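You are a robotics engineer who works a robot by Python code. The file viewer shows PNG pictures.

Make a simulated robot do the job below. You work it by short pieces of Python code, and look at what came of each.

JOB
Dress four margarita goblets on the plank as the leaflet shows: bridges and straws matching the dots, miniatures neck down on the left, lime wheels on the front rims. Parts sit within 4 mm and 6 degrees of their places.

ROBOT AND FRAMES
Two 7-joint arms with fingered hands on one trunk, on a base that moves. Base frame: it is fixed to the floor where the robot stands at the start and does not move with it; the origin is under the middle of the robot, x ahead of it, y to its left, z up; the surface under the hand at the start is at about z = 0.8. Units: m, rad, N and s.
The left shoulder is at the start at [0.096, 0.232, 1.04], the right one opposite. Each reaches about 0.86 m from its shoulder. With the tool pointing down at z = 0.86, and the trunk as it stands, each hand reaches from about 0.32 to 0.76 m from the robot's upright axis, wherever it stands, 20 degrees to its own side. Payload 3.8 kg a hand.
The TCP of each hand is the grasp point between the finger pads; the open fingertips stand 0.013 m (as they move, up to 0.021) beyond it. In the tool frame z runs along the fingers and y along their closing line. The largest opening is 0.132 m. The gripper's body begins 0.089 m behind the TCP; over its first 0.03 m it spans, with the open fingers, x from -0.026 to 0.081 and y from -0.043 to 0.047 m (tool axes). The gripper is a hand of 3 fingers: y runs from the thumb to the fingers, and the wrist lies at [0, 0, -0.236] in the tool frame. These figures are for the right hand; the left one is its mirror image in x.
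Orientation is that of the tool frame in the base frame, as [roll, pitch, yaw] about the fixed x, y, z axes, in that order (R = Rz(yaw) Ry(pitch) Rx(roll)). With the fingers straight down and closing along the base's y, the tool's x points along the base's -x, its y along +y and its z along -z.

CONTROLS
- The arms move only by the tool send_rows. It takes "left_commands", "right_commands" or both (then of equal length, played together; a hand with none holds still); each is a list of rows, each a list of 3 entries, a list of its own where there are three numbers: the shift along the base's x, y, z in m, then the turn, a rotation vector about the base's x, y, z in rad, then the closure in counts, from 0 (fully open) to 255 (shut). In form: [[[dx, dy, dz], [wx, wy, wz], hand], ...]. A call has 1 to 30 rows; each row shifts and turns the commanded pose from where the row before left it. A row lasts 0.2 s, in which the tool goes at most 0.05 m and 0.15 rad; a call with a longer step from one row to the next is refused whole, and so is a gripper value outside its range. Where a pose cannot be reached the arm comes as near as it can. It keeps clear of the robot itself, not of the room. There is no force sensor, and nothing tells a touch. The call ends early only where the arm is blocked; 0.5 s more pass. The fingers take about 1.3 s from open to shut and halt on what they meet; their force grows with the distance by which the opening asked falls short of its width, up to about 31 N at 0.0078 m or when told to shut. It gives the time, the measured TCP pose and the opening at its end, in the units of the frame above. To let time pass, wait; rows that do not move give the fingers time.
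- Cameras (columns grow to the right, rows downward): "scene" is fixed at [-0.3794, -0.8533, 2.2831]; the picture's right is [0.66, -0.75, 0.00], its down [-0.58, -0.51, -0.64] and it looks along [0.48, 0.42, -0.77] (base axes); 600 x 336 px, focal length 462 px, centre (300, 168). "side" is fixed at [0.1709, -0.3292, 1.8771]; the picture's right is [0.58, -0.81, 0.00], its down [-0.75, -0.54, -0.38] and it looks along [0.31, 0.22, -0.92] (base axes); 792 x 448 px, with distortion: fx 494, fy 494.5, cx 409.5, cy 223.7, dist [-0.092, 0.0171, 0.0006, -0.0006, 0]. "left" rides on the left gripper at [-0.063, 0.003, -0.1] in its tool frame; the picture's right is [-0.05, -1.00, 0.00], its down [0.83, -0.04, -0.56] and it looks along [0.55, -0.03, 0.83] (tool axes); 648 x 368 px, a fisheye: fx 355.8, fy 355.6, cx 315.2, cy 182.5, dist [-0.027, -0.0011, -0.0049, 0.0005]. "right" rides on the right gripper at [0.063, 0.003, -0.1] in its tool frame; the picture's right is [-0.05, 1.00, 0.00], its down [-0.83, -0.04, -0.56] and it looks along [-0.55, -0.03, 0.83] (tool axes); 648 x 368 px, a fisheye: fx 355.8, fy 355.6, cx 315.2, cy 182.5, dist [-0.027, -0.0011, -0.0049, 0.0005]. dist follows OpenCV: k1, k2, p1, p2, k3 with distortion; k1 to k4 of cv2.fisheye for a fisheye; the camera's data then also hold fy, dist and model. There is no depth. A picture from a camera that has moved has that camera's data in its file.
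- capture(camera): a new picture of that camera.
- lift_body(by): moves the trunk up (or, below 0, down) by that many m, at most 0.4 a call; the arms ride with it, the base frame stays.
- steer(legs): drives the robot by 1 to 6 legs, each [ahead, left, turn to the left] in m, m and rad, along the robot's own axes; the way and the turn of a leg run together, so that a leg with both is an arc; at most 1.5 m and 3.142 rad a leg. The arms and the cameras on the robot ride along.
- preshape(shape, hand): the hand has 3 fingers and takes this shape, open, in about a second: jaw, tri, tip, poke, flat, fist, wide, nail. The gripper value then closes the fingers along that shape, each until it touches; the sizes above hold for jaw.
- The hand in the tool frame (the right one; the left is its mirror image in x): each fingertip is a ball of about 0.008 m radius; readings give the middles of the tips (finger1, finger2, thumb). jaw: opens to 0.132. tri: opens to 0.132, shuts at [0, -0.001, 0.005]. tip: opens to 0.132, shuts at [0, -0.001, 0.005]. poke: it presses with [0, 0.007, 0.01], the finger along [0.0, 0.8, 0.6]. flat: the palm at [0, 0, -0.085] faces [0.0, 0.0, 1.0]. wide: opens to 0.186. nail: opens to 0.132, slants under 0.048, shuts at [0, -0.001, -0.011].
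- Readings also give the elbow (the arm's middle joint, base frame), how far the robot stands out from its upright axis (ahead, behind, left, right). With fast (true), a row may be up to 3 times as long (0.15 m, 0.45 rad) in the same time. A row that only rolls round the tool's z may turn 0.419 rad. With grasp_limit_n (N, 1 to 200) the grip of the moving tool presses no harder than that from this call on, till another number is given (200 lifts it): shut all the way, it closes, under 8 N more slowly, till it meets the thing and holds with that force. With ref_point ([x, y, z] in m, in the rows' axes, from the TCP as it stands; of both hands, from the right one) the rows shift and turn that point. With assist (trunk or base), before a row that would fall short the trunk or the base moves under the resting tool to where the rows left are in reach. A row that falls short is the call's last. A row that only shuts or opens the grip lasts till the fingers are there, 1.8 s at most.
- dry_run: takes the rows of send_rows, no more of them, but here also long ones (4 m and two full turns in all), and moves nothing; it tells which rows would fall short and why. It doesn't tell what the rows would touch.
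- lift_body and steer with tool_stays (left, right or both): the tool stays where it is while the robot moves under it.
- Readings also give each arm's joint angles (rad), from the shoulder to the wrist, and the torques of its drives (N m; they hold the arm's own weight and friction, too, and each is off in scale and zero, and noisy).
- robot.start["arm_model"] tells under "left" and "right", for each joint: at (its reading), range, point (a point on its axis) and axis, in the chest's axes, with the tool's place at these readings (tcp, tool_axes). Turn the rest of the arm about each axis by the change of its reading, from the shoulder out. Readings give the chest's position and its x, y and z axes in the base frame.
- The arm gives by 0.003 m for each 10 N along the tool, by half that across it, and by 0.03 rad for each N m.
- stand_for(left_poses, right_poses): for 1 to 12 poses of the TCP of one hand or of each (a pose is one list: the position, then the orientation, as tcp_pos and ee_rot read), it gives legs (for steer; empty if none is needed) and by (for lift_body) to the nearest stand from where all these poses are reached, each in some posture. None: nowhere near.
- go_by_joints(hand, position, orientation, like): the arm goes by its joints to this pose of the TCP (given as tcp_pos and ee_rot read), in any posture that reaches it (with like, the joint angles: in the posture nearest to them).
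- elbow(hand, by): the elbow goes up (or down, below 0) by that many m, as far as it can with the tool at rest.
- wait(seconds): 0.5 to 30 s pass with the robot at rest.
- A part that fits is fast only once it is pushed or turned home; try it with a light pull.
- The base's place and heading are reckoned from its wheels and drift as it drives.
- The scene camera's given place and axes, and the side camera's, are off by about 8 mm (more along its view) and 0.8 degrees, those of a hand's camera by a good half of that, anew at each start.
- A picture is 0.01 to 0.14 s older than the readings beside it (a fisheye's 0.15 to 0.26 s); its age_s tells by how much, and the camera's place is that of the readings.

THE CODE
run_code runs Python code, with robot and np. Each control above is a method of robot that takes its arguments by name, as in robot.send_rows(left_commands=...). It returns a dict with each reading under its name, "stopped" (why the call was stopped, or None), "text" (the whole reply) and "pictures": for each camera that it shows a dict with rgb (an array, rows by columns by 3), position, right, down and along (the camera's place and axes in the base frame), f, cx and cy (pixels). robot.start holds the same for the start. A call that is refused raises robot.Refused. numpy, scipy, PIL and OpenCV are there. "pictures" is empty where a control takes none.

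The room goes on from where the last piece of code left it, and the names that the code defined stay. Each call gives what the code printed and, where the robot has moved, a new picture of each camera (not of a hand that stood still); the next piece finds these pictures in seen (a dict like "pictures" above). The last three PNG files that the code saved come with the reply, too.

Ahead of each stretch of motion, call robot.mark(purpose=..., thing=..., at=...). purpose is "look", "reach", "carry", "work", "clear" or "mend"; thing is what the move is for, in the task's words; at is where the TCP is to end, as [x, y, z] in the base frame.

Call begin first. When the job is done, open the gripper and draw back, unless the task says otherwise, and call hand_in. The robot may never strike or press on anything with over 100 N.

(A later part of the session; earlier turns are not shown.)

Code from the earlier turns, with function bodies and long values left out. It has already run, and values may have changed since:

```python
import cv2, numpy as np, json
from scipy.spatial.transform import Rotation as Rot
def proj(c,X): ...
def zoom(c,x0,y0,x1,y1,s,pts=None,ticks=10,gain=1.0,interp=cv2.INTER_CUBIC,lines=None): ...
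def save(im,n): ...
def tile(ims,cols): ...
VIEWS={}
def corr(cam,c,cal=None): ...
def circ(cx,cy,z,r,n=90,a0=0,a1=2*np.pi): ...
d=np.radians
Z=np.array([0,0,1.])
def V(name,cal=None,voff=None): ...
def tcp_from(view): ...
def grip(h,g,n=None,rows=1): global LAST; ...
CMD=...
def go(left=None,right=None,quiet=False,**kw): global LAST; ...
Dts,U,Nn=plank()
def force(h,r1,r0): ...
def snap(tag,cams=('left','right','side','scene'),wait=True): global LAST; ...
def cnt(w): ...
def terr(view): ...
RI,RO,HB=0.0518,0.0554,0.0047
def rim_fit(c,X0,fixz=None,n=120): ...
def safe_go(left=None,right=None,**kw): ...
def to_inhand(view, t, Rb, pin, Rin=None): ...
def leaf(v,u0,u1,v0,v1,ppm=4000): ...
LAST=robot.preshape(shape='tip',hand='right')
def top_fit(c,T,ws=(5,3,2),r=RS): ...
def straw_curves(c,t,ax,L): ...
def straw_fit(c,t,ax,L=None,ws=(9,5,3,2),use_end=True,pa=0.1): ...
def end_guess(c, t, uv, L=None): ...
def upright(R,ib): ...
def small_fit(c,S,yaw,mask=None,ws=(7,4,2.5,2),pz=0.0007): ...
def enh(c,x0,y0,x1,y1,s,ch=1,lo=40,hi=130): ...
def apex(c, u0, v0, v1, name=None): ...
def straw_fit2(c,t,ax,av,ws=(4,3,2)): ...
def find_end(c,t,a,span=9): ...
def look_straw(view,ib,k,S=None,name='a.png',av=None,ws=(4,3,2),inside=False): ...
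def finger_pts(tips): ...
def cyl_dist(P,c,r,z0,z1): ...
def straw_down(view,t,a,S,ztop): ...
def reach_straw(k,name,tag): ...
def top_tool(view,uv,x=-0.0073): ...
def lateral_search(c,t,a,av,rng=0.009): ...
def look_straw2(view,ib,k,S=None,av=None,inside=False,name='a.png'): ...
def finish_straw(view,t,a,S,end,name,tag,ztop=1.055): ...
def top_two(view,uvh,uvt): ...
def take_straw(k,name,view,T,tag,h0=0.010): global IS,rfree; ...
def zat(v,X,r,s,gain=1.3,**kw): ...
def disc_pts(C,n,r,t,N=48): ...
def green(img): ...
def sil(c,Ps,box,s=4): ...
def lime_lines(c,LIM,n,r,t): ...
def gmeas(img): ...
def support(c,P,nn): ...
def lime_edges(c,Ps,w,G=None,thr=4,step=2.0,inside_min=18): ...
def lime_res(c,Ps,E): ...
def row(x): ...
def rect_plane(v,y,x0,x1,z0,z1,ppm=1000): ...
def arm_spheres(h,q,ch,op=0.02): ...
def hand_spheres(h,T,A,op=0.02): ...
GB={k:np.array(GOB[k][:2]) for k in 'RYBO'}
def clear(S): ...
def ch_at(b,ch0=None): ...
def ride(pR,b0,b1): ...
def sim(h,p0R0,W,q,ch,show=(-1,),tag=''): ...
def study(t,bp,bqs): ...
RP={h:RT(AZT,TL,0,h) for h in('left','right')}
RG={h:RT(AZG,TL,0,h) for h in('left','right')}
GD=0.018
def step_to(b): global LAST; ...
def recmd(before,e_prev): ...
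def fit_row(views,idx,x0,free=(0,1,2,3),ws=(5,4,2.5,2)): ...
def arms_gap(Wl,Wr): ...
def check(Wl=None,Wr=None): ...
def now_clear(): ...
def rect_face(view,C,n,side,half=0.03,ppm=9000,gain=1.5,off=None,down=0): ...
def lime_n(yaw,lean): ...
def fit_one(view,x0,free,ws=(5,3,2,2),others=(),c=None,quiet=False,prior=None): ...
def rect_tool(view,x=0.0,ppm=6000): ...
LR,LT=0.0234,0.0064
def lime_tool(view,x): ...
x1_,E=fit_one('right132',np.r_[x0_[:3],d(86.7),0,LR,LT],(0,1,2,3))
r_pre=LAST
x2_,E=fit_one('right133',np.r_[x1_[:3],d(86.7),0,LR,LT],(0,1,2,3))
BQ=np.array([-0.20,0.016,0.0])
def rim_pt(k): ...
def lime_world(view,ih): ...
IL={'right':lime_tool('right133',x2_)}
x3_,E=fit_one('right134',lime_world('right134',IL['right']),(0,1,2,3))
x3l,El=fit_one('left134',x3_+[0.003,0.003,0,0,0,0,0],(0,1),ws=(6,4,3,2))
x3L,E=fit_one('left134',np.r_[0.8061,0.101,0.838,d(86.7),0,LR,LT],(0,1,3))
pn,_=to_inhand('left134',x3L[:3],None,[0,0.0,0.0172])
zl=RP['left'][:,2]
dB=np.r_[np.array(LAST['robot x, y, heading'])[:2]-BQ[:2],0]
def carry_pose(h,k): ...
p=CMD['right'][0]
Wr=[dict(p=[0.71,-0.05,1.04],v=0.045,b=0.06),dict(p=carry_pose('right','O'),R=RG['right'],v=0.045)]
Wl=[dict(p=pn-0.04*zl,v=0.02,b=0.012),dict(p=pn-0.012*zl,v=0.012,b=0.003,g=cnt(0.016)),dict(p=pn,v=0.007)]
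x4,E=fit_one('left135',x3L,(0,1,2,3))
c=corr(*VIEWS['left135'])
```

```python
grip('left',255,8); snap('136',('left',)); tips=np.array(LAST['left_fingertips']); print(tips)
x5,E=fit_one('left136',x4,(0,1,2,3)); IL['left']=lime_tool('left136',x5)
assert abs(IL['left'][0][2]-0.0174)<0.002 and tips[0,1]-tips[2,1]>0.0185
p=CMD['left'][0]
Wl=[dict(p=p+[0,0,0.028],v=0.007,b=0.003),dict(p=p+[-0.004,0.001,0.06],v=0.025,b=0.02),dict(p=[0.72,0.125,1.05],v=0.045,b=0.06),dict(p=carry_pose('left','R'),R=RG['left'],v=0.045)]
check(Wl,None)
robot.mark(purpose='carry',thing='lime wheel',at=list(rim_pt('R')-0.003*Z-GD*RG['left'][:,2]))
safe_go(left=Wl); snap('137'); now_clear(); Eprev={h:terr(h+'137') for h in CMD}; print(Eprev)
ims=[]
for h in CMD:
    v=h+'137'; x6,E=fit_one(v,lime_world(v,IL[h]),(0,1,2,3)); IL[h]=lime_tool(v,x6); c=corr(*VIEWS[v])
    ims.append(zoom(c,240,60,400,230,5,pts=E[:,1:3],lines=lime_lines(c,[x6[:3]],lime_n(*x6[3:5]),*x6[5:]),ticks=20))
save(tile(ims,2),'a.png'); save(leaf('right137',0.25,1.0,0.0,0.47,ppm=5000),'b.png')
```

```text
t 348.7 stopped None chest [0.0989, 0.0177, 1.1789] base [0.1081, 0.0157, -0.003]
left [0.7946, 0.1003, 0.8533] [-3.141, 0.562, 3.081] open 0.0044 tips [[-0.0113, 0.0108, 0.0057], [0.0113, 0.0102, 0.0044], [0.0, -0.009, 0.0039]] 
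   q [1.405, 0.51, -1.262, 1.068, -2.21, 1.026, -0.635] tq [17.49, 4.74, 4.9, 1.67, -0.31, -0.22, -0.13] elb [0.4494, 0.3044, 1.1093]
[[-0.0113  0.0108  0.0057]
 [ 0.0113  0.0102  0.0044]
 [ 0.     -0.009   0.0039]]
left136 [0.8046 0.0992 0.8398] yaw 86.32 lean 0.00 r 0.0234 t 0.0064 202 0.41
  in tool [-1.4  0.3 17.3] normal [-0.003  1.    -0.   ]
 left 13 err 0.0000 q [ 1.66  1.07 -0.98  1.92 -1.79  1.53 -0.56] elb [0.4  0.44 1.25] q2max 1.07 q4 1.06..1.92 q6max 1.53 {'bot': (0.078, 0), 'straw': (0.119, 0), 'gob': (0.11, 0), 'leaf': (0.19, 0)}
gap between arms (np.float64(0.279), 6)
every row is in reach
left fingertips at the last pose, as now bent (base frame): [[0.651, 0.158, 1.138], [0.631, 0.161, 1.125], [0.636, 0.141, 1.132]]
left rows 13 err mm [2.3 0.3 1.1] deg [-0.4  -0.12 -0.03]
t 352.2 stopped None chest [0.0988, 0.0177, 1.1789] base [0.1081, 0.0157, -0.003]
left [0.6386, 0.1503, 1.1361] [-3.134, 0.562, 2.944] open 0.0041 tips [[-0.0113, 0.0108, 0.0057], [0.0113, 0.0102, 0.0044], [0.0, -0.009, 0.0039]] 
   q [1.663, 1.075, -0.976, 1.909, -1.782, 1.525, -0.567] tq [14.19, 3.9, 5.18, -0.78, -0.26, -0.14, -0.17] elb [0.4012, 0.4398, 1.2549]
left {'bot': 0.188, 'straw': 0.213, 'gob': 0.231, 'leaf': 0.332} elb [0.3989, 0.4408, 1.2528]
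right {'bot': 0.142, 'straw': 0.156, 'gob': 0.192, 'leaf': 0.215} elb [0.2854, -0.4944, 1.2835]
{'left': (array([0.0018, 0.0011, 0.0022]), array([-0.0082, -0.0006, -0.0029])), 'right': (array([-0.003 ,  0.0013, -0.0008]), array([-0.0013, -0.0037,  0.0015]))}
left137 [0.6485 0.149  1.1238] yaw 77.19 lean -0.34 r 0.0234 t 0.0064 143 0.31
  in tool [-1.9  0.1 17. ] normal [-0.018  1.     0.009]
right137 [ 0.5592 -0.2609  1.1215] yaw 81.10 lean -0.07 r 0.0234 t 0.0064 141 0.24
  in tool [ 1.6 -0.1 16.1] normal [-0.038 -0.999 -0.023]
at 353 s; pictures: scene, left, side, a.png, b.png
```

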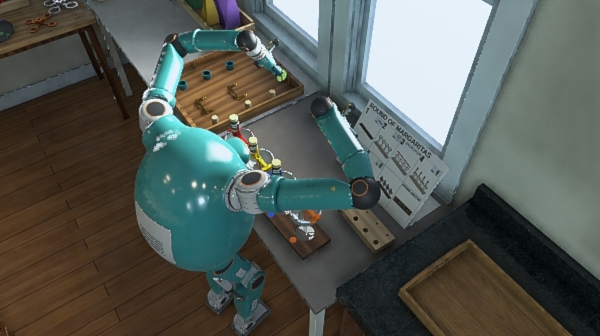

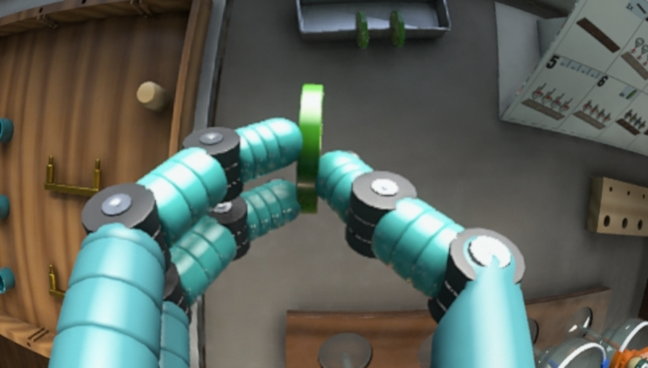

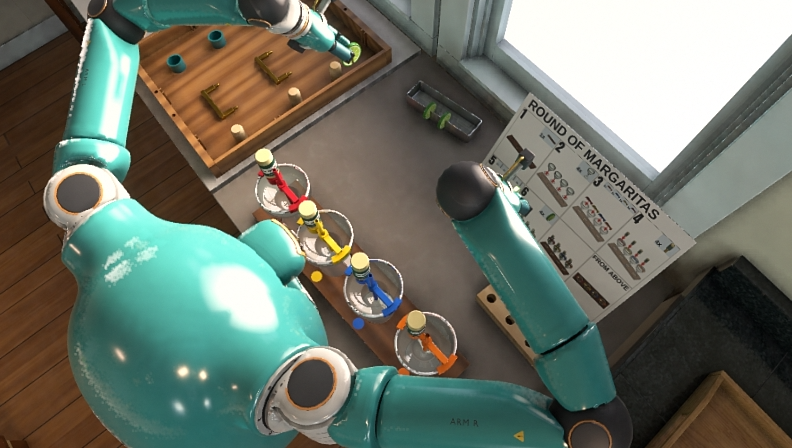

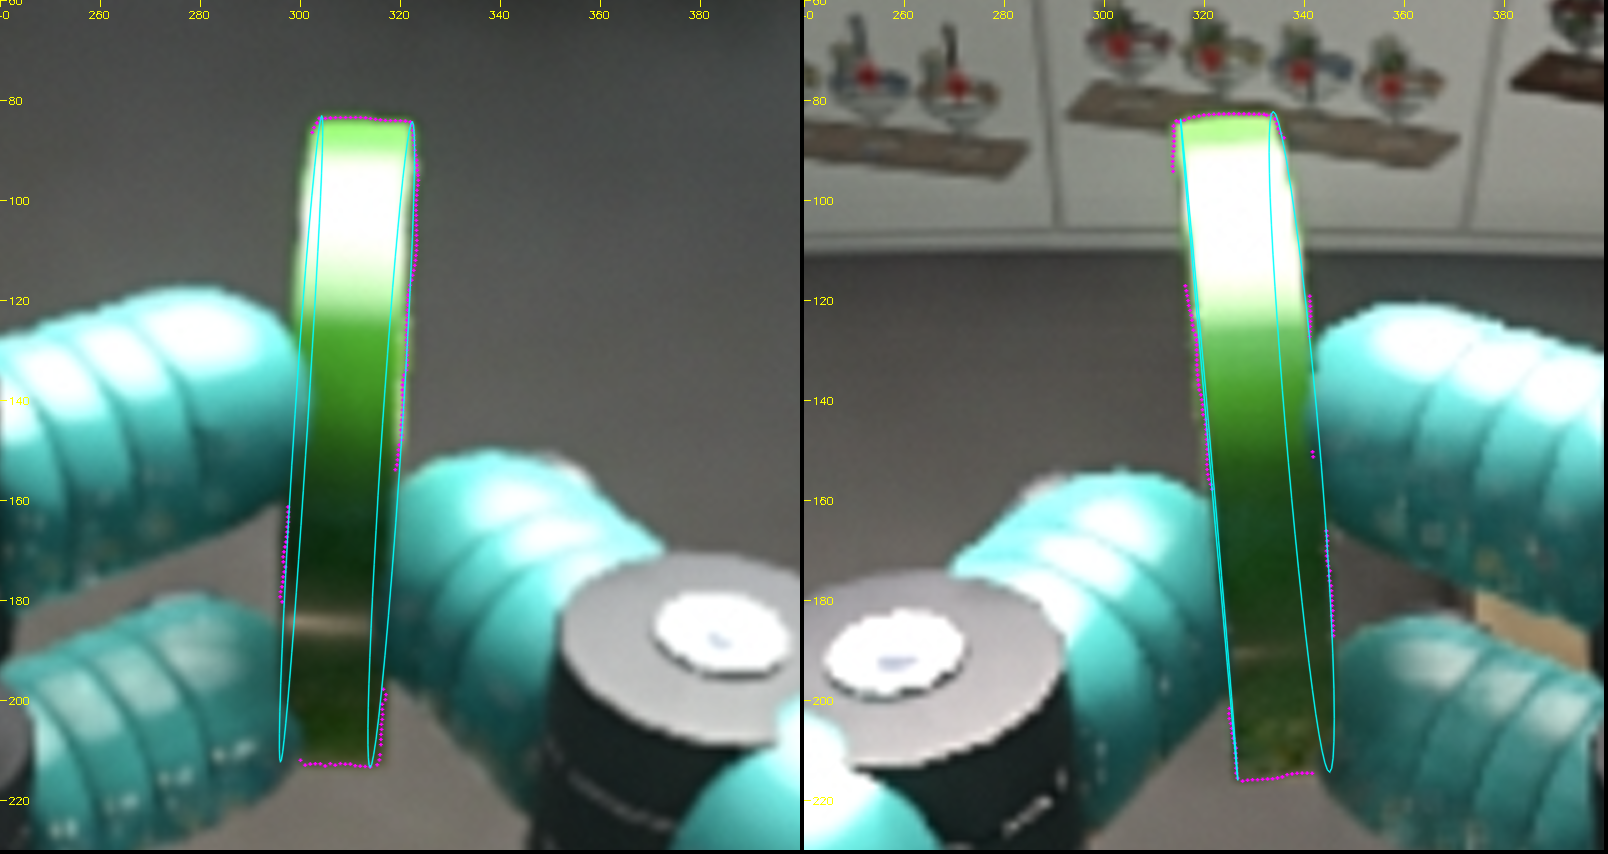

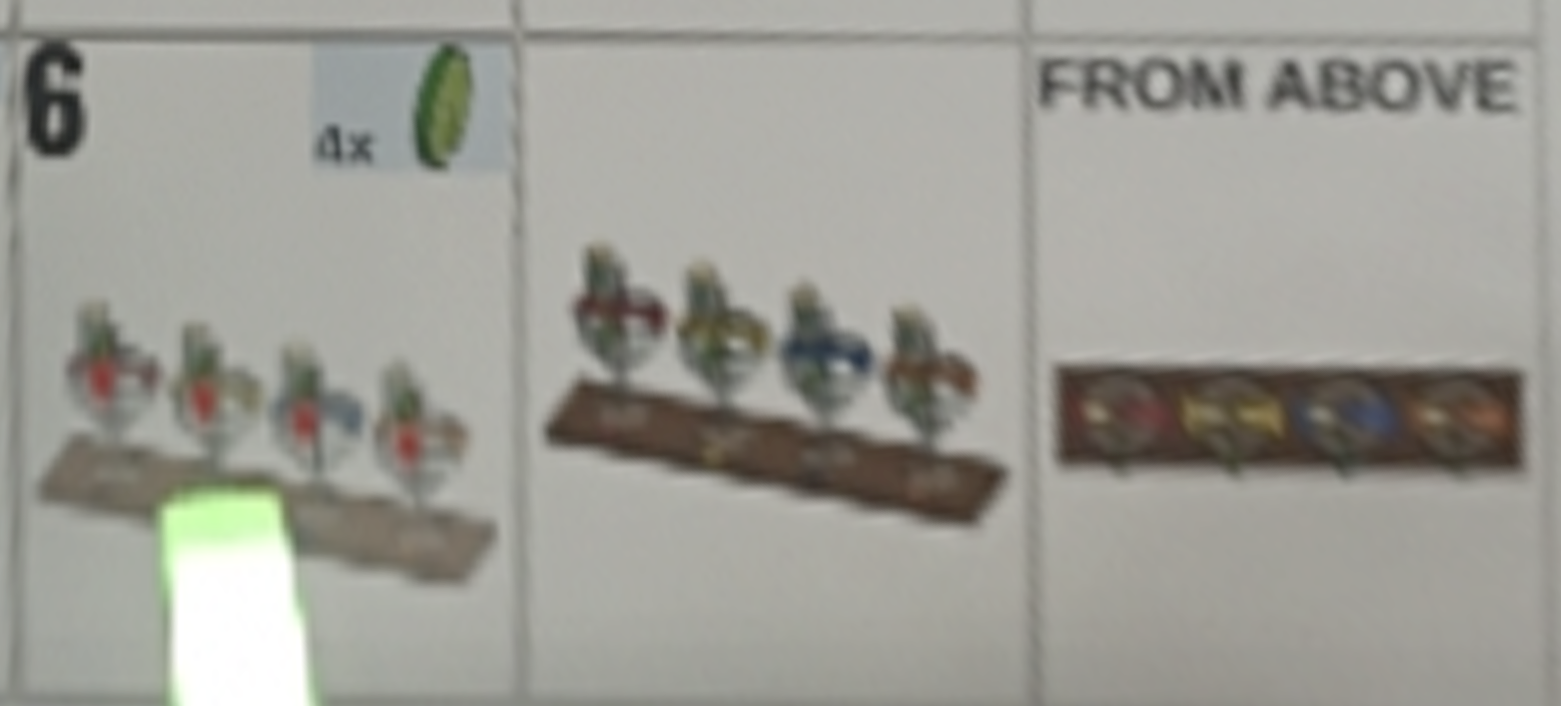

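```python
robot.mark(purpose='carry',thing='lime wheels',at=list(rim_pt('O')-0.003*Z-GD*RG['right'][:,2]))
r=step_to(BQ); snap('138'); recmd('138',Eprev); now_clear()
print({h:np.round(CMD[h][0],4) for h in CMD})
ims=[]
for h,k in(('left','R'),('right','O')):
    v=h+'138'; x6,E=fit_one(v,lime_world(v,IL[h]),(0,1,2,3)); lime_tool(v,x6); c=corr(*VIEWS[v])
    ims.append(zoom(c,180,0,460,230,3,pts=E[:,1:3],lines=[proj(c,circ(*GB[k],0.9808,r_)) for r_ in(RI,RO)],ticks=20))
save(tile(ims,2),'a.png')
```

```text
stopped None base [-0.2054  0.0158  0.003 ] chest [-0.2161, 0.0172, 1.1784]
left [0.322  0.1536 1.1348] err mm [-0.   0.3 -0.2] [-0.34 -0.08 -0.06]
right [ 0.2355 -0.2575  1.1349] err mm [-5.1  0.  -0.1] [-0.2  -0.11  0.07]
left {'bot': 0.072, 'straw': 0.093, 'gob': 0.138, 'leaf': 0.528} elb [0.0776, 0.4393, 1.2553]
right {'bot': 0.075, 'straw': 0.094, 'gob': 0.138, 'leaf': 0.483} elb [-0.0236, -0.4933, 1.2846]
{'left': array([0.3214, 0.1505, 1.1346]), 'right': array([ 0.2379, -0.2582,  1.1371])}
left138 [0.3337 0.1496 1.1244] yaw 78.74 lean -0.35 r 0.0234 t 0.0064 131 0.27
  in tool [-2.6  0.2 16.2] normal [-0.     1.    -0.002]
right138 [ 0.2445 -0.2589  1.1232] yaw 80.72 lean -0.08 r 0.0234 t 0.0064 147 0.27
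  in tool [ 1.4  0.2 16.3] normal [-0.028 -0.999 -0.017]
at 356 s; pictures: scene, right, left, side, a.png
```

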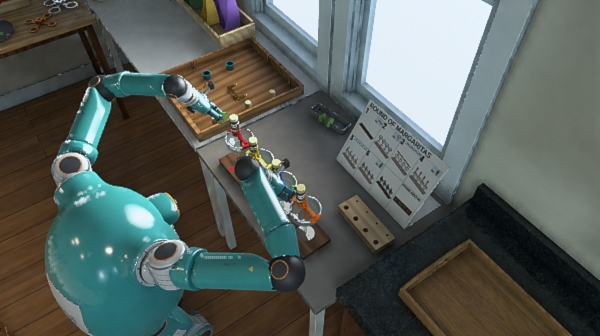

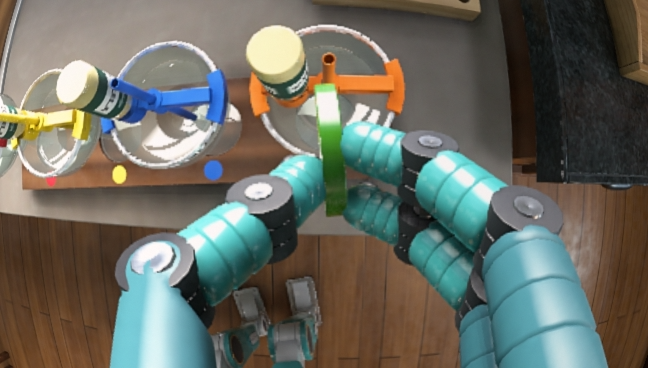

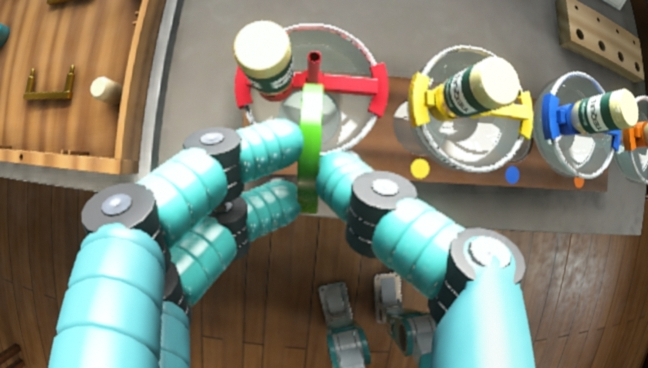

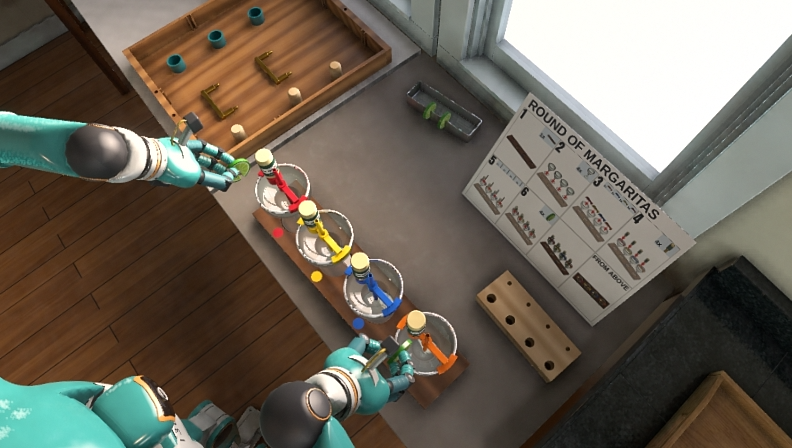

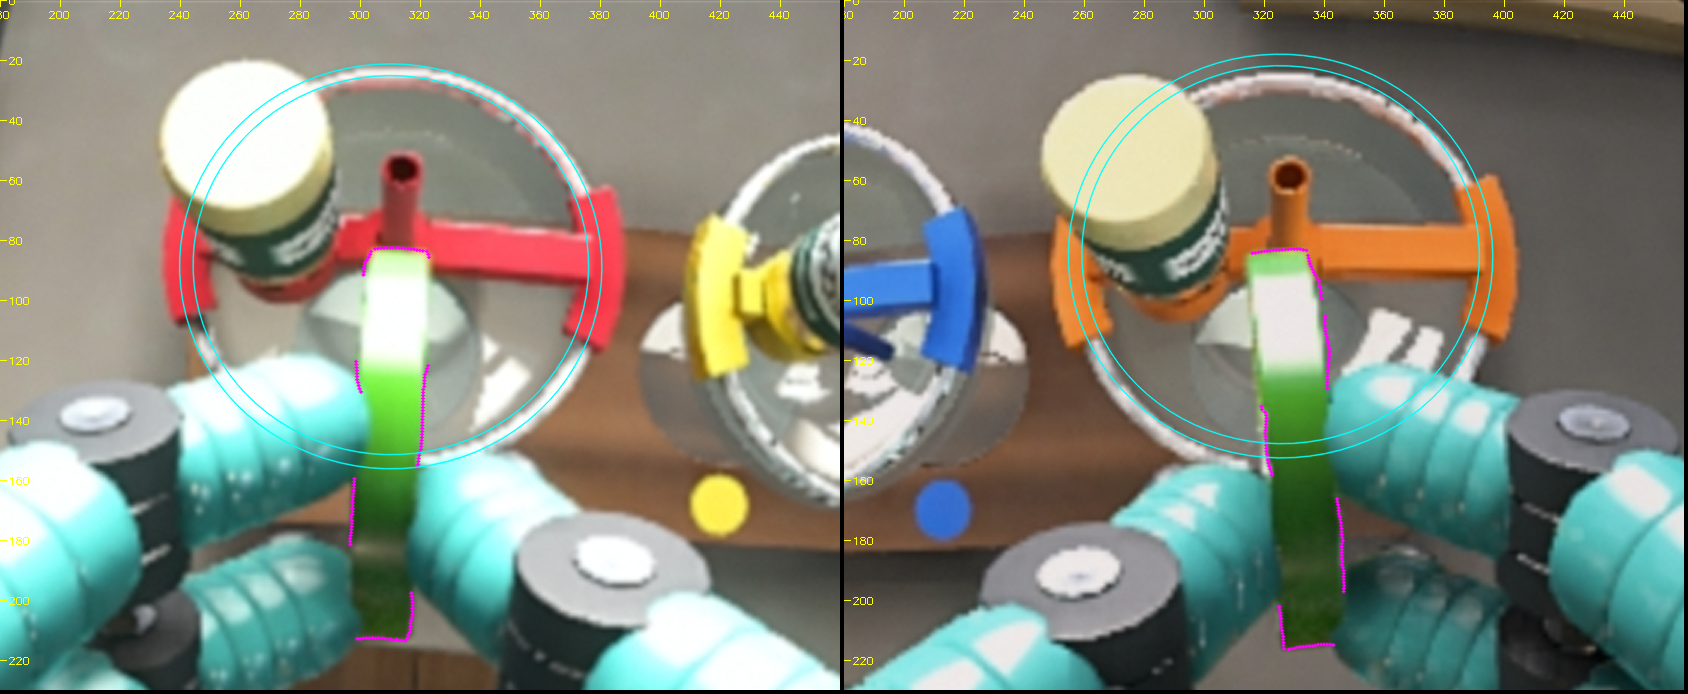

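```python
GN={}
for h,ks in(('left','RYB'),('right','OBY')):
    c=corr(*VIEWS[h+'138'])
    for k in ks:
        off=np.array([-0.0005,0,0]) if h=='left' else np.array([-0.0045,0,0])
        x,n,m=rim_fit(c,np.r_[GB[k],0.9808]+off,fixz=0.9808); x2,n2,m2=rim_fit(c,x); GN[h,k]=x
        print(h,k,np.round(x,4),n,'%.2f'%m,'vs old mm',np.round(1000*(x[:2]-GB[k]),1),'| free z',np.round(x2,4),'%.2f'%m2)
for h,a,b in(('left','R','B'),('left','R','Y'),('right','B','O'),('right','Y','O')):
    u=GN[h,a]-GN[h,b]; u0=GB[a]-GB[b]; print(h,a,b,'yaw %.2f old %.2f'%(np.degrees(np.arctan2(u[1],u[0])),np.degrees(np.arctan2(u0[1],u0[0]))))
xs=lime_world('left138',IL['left']); xs2,E=fit_one('side138',xs,(0,1),c=V('side138'))
save(tile([rect_face('side138',xs2[:3],lime_n(*xs2[3:5]),-1,gain=1.3),zat('side138',xs2[:3],22,12),zat('scene138',xs2[:3],15,18)],3),'a.png')
```

```text
left R [0.389  0.1366 0.9808] 97 0.40 vs old mm [-1.1 -1.1] | free z [0.3893 0.1362 0.9797] 0.37
left Y [0.3579 0.0001 0.9808] 155 0.33 vs old mm [-3.  -0.7] | free z [0.3579 0.0003 0.9813] 0.31
left B [ 0.3319 -0.1376  0.9812] 158 0.29 vs old mm [-1.2 -1.5] | free z [ 0.3319 -0.1373  0.9815] 0.28
right O [ 0.3005 -0.2724  0.9808] 117 0.42 vs old mm [-5.7  0.2] | free z [ 0.3006 -0.2725  0.9799] 0.34
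right B [ 0.328  -0.1357  0.9808] 155 0.47 vs old mm [-5.1  0.3] | free z [ 0.3283 -0.1354  0.9798] 0.38
right Y [0.3544 0.0021 0.9808] 133 0.31 vs old mm [-6.5  1.2] | free z [0.3543 0.0019 0.9809] 0.32
left R B yaw 78.23 old 78.24
left R Y yaw 77.16 old 77.95
right B O yaw 78.63 old 78.87
right Y O yaw 78.90 old 78.70
side138 [0.3347 0.1486 1.1233] yaw 77.56 lean -0.35 r 0.0234 t 0.0064 57 0.18
at 356 s; pictures: a.png
```

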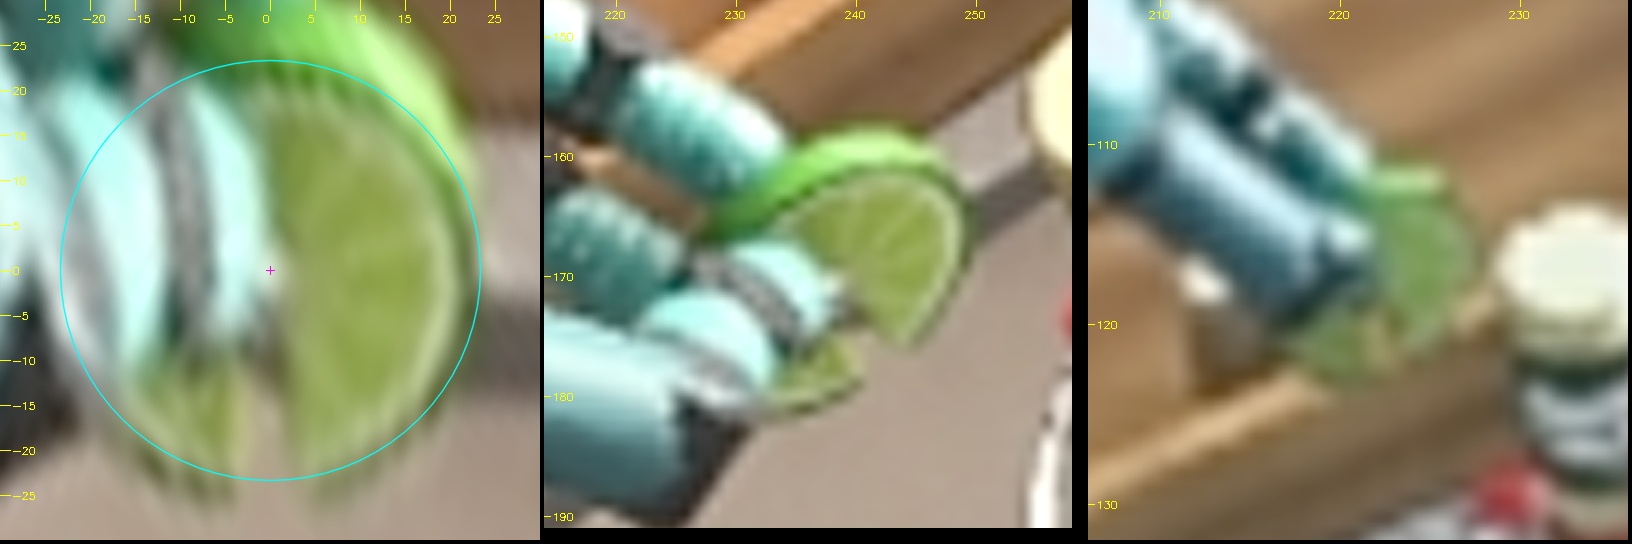

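```python
def lime_frame(view_pick,n_tool):
    up=tcp_from(view_pick)[1].T@Z; n=np.array(n_tool,float); n/=np.linalg.norm(n); up=up-n*(up@n); up/=np.linalg.norm(up); return np.stack([np.cross(n,up),n,up],1)
FW=np.stack([Nn,U,Z],1); print(np.linalg.det(FW))
IL['left']=(np.array([-0.0015,0.0002,0.0173]),np.array([-0.006,1,0.003])); IL['right']=(np.array([0.0010,0.0002,0.0166]),np.array([-0.030,-1,-0.018]))
LF={'left':lime_frame('left136',IL['left'][1]),'right':lime_frame('right133',IL['right'][1])}
def lime_to(view,G,zc,rot=True):
    h=VIEWS[view][0]; t=np.r_[G[:2]-0.0536*Nn[:2],zc]
    return to_inhand(view,t,FW,IL[h][0],LF[h] if rot else None)
W={}
for h,k in(('left','R'),('right','O')):
    pn,Rn=lime_to(h+'138',GN[h,k],1.0105); print(h,np.round(pn,4),np.round(np.degrees(Rot.from_matrix(Rn@CMD[h][1].T).as_rotvec()),2))
    W[h]=[dict(p=pn+0.03*Z-0.002*Nn,R=Rn,v=0.035,b=0.01),dict(p=pn,v=0.012)]
check(W['left'],W['right'])
safe_go(left=W['left'],right=W['right']); snap('139'); now_clear(); RF=LAST
def look_lime(view,k,G0,name=None):
    h=VIEWS[view][0]; c=corr(*VIEWS[view]); G,n,m=rim_fit(c,G0,fixz=0.9808,n=200); G2,_,m2=rim_fit(c,G,n=200)
    xw=lime_world(view,IL[h]); xf,E=fit_one(view,xw,(0,1,2,3),quiet=True); p,R=tcp_from(view)
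    t=G-0.0536*Nn; dl=FW.T@(xw[:3]-t); df=FW.T@(xf[:3]-t); up=FW.T@R@LF[h][:,2]
    print(view,k,'rim',np.round(G,4),n,'%.2f'%m,'free z %.4f'%G2[2],'| lime-rim (Nn,U,z) mm',np.round(1000*dl,1),'refit',np.round(1000*df,1),'yaw %.1f/%.1f'%(np.degrees(xw[3]),np.degrees(xf[3])),'pitch %.1f lean %.1f'%(np.degrees(up[0]),np.degrees(up[1])),'terr',np.round(1000*terr(view)[0],1))
    u=proj(c,xw[None,:3])[0]; L=[proj(c,circ(*G,r_,n=200)) for r_ in(RI,RO)]+lime_lines(c,[xw[:3]],lime_n(*xw[3:5]),LR,LT)
    im=tile([zoom(c,int(u[0])-60,70,int(u[0])+60,225,5,ticks=10,lines=l) for l in(None,L)],2)
    if name: save(im,name)
    return G,dl,im
GN['left','R'],dlL,_=look_lime('left139','R',GN['left','R'],'a.png'); GN['right','O'],dlR,_=look_lime('right139','O',GN['right','O'],'b.png')
```

```text
1.0000000000000002
left [0.3244 0.148  1.0222] [ 0.36 -0.33  0.18]
right [ 0.2417 -0.2606  1.0248] [ 0.12  0.18 -2.4 ]
 left 6 err 0.0001 q [ 1.48  1.03 -1.09  2.   -2.02  1.39 -0.46] elb [0.09 0.45 1.2 ] q2max 1.06 q4 1.93..2.00 q6max 1.51 {'bot': (0.032, 5), 'straw': (0.044, 5), 'gob': (0.028, 5), 'leaf': (0.473, 5)}
 right 6 err 0.0001 q [ 1.43  1.48 -1.13  2.34 -1.97  1.44 -0.08] elb [-0.02 -0.5   1.24] q2max 1.52 q4 2.27..2.34 q6max 1.55 {'bot': (0.04, 5), 'straw': (0.045, 4), 'gob': (0.031, 5), 'leaf': (0.424, 5)}
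gap between arms (np.float64(0.286), 2)
every row is in reach
left fingertips at the last pose, as now bent (base frame): [[0.34, 0.158, 1.025], [0.32, 0.161, 1.012], [0.326, 0.141, 1.02]]
right fingertips at the last pose, as now bent (base frame): [[0.249, -0.271, 1.025], [0.229, -0.268, 1.012], [0.243, -0.25, 1.019]]
left rows 6 err mm [2.  2.4 2.6] deg [-0.55 -0.02 -0.32]
right rows 6 err mm [-3.1  1.2 -3.1] deg [-0.3  -0.22  0.44]
t 357.4 stopped None chest [-0.2165, 0.0172, 1.1786] base [-0.2055, 0.0158, 0.003]
left [0.3264, 0.1504, 1.0248] [-3.139, 0.564, 2.946] open 0.0037 tips [[-0.0113, 0.0108, 0.0057], [0.0113, 0.0102, 0.0044], [0.0, -0.009, 0.0039]] 
   q [1.47, 1.04, -1.077, 1.991, -2.014, 1.382, -0.48] tq [13.42, 4.94, 5.28, 0.8, -0.5, -0.24, -0.09] elb [0.0879, 0.4474, 1.1978]
right [0.2386, -0.2594, 1.0217] [3.138, -0.559, -0.228] open 0.0029 tips [[0.012, 0.0087, 0.0049], [-0.0122, 0.0095, 0.0048], [0.0002, -0.0105, 0.0042]] 
   q [1.405, 1.475, -1.107, 2.353, -1.986, 1.447, -0.073] tq [10.32, 4.75, 5.5, -0.85, -0.5, -0.07, -0.05] elb [-0.0147, -0.4961, 1.237]
left {'bot': 0.029, 'straw': 0.043, 'gob': 0.029, 'leaf': 0.473} elb [0.0823, 0.4482, 1.1967]
right {'bot': 0.042, 'straw': 0.046, 'gob': 0.029, 'leaf': 0.424} elb [-0.0172, -0.4985, 1.2386]
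left139 R rim [0.3876 0.1382 0.9808] 100 0.54 free z 0.9831 | lime-rim (Nn,U,z) mm [ 1.6  0.3 28.9] refit [ 1.9  0.2 29. ] yaw 78.4/78.2 pitch -0.1 lean 0.1 terr [2.  2.8 1.4]
right139 O rim [ 0.2998 -0.2736  0.9819] 106 0.33 free z 0.9820 | lime-rim (Nn,U,z) mm [ 0.9 -0.1 27.7] refit [ 1.1  0.2 27.4] yaw 78.6/80.9 pitch -0.1 lean 0.3 terr [-2.9 -0.1 -1.7]
at 358 s; pictures: scene, right, left, side, a.png, b.png
```

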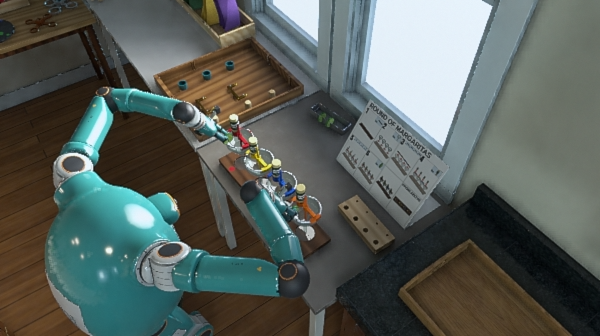

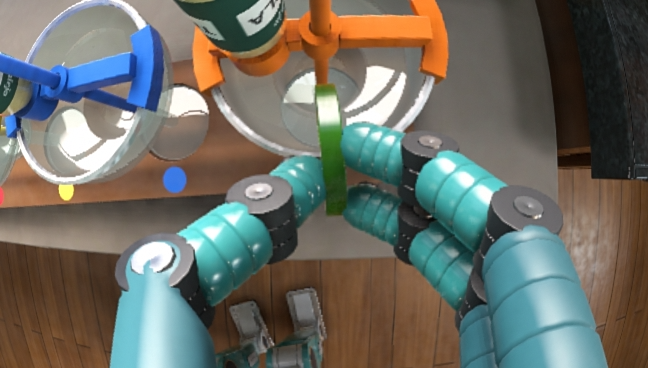

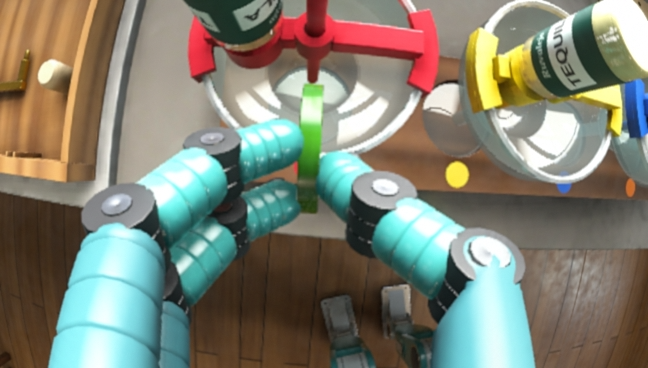

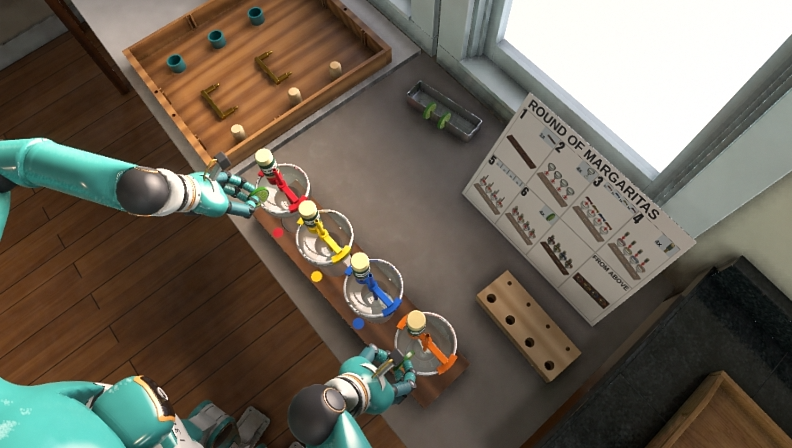

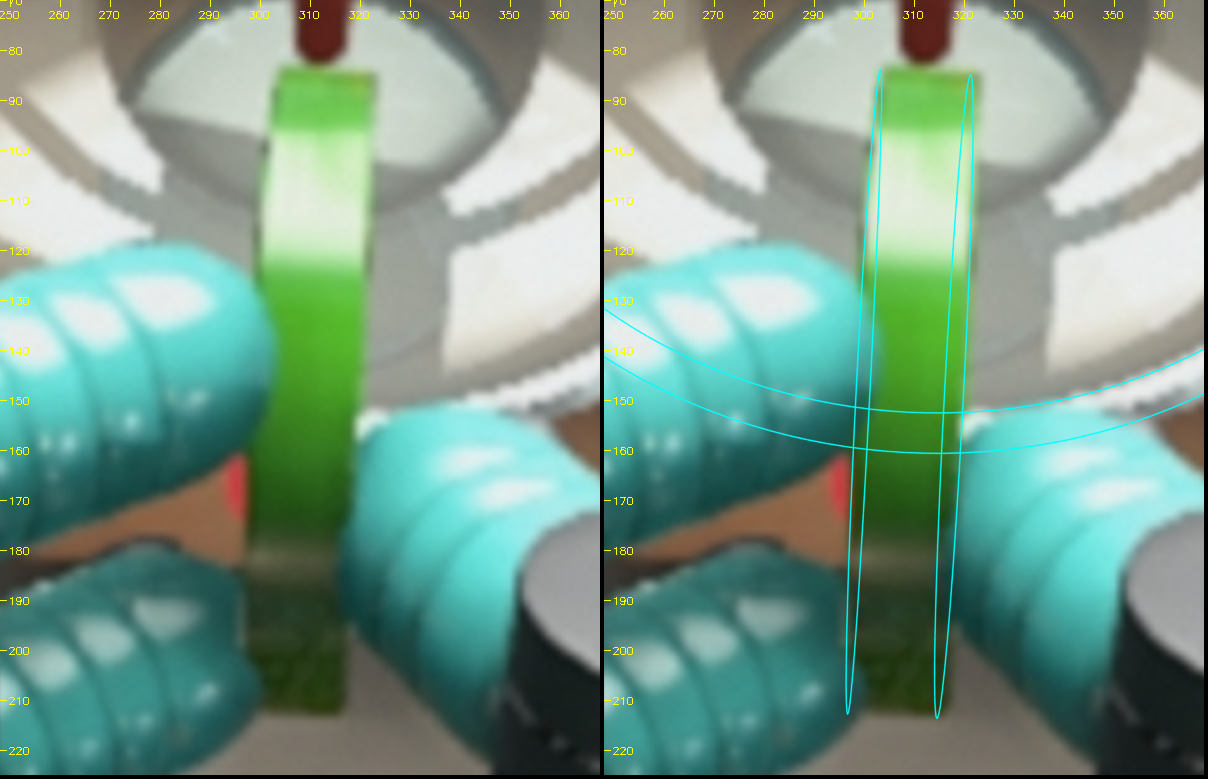

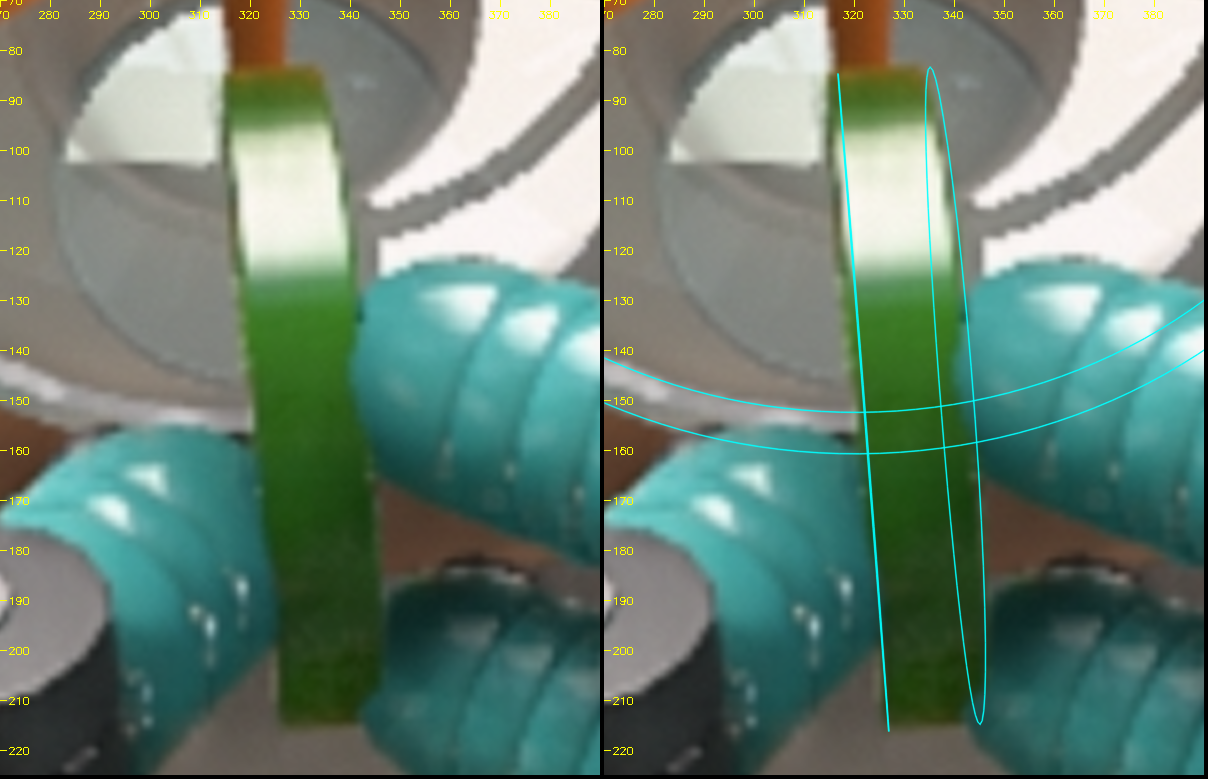

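```python
W={}
for h,dn,du,dz in(('left',-0.0016,-0.0003,-0.0095),('right',-0.0010,0.0,-0.0085)):
    p=CMD[h][0]+dn*Nn+du*U; W[h]=[dict(p=p-0.003*Z,v=0.002,b=0.001),dict(p=p+dz*Z,v=0.003)]
go(left=W['left'],right=W['right'],quiet=True); snap('140'); print({h:force(h,LAST,RF) for h in CMD})
GN['left','R'],dlL,_=look_lime('left140','R',GN['left','R'],'a.png'); GN['right','O'],dlR,_=look_lime('right140','O',GN['right','O'],'b.png')
```

```text
left rows 5 err mm [0.3 1.3 1.8] deg [-0.55 -0.02 -0.32]
right rows 5 err mm [-2.8  1.6 -2. ] deg [-0.39 -0.38  0.23]
{'left': array([-0. ,  0.6,  0.8]), 'right': array([-0.1,  0. ,  0.6])}
left140 R rim [0.3868 0.1379 0.9808] 102 0.44 free z 0.9822 | lime-rim (Nn,U,z) mm [-0.6  0.  19.8] refit [-0.4 -0.1 19.7] yaw 78.5/78.2 pitch -0.1 lean 0.1 terr [0.6 2.6 1.8]
right140 O rim [ 0.2992 -0.274   0.9808] 107 0.38 free z 0.9807 | lime-rim (Nn,U,z) mm [-0.7  0.3 19.9] refit [-0.5  0.6 19.9] yaw 78.7/80.9 pitch -0.1 lean 0.3 terr [-4.  -0.  -2.1]
at 360 s; pictures: scene, right, left, side, a.png, b.png
```

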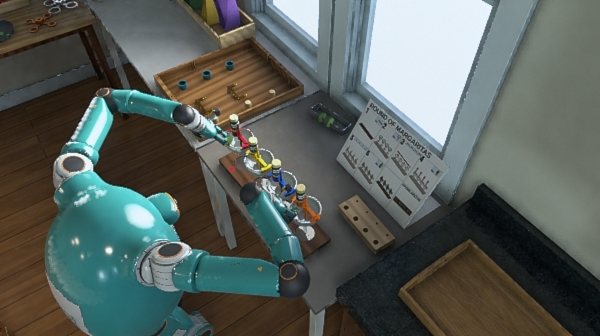

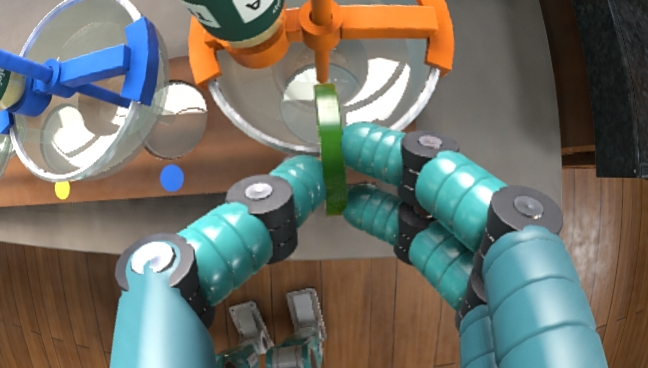

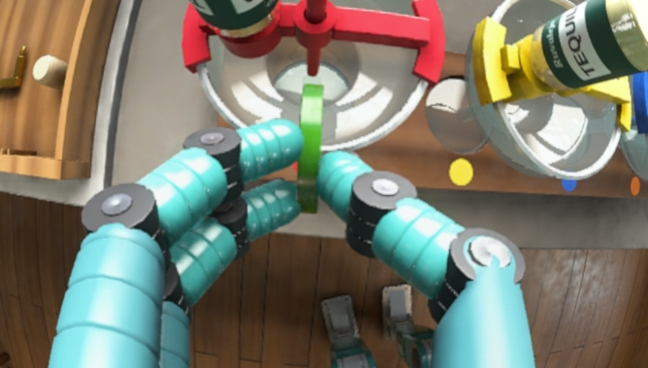

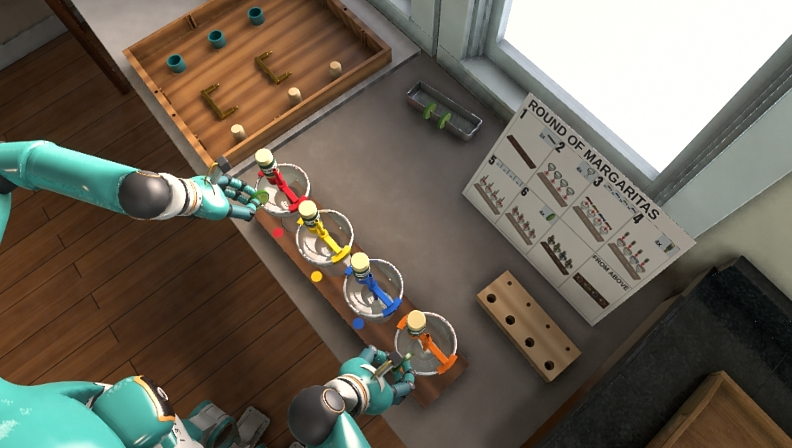

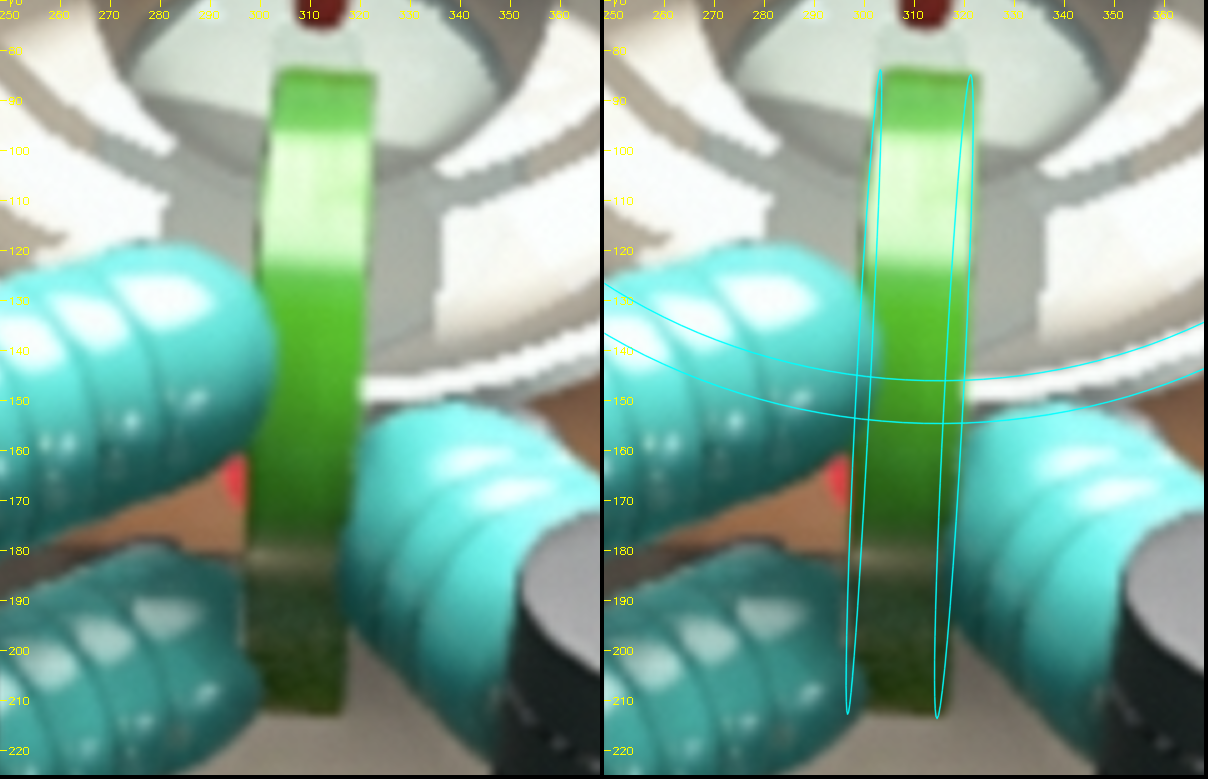

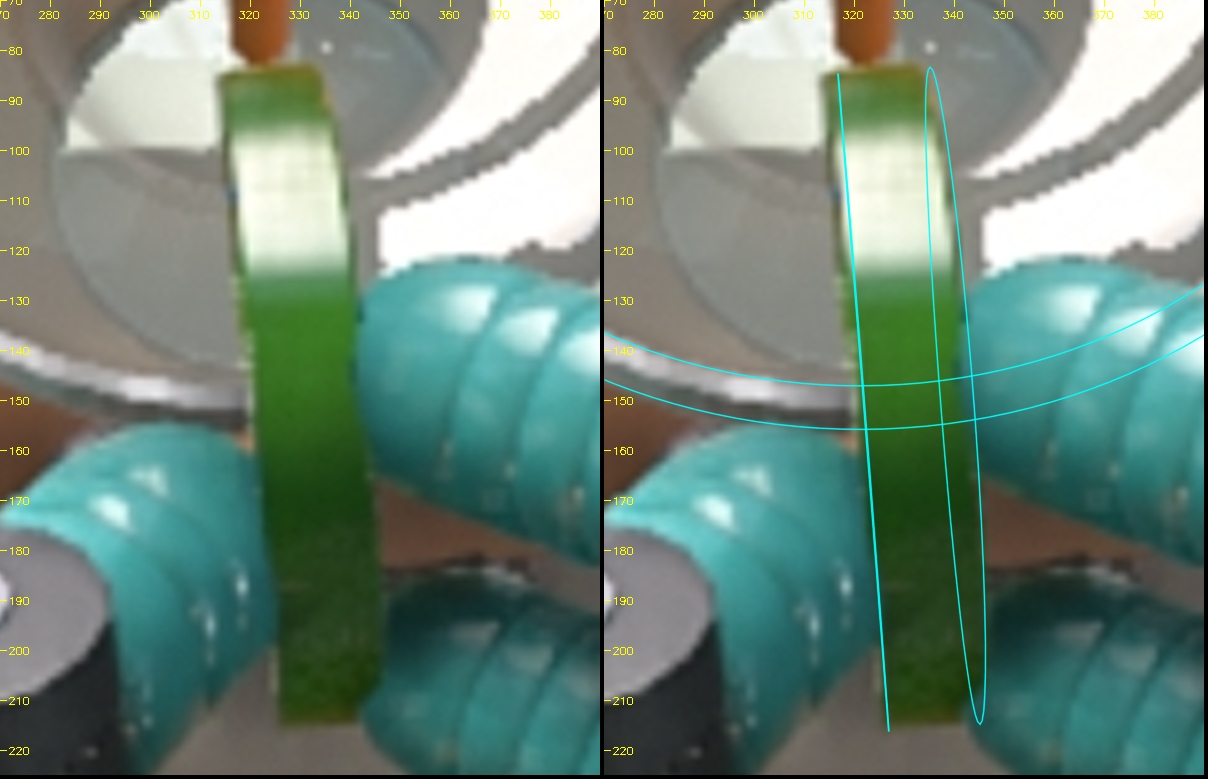

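```python
W={}
for h,dn,du,dz in(('left',0.0004,0.0,-0.012),('right',0.0005,-0.0002,-0.012)):
    p=CMD[h][0]+dn*Nn+du*U; W[h]=[dict(p=p-0.003*Z,v=0.002,b=0.001),dict(p=p+dz*Z,v=0.003)]
go(left=W['left'],right=W['right'],quiet=True); snap('141'); print({h:force(h,LAST,RF) for h in CMD})
GN['left','R'],dlL,_=look_lime('left141','R',GN['left','R'],'a.png'); GN['right','O'],dlR,_=look_lime('right141','O',GN['right','O'],'b.png')
```

```text
left rows 6 err mm [ 0.2  0.3 -0.2] deg [-0.55 -0.02 -0.32]
right rows 6 err mm [-2.1  0.4 -1.3] deg [-0.48 -0.36  0.17]
{'left': array([0.5, 0.3, 0.2]), 'right': array([ 0.2,  0.1, -0.1])}
left141 R rim [0.3863 0.1376 0.9808] 115 0.50 free z 0.9821 | lime-rim (Nn,U,z) mm [-0.8 -0.6  6.8] refit [-0.5 -0.7  6.7] yaw 78.3/78.0 pitch 0.0 lean -0.0 terr [-0.6  1.8  0.8]
right141 O rim [ 0.2994 -0.2729  0.9808] 109 0.38 free z 0.9799 | lime-rim (Nn,U,z) mm [-0.5  0.2  8.4] refit [-0.3  0.5  8.4] yaw 78.7/80.9 pitch -0.0 lean 0.2 terr [-4.   1.3 -1.6]
at 362 s; pictures: scene, right, left, side, a.png, b.png
```

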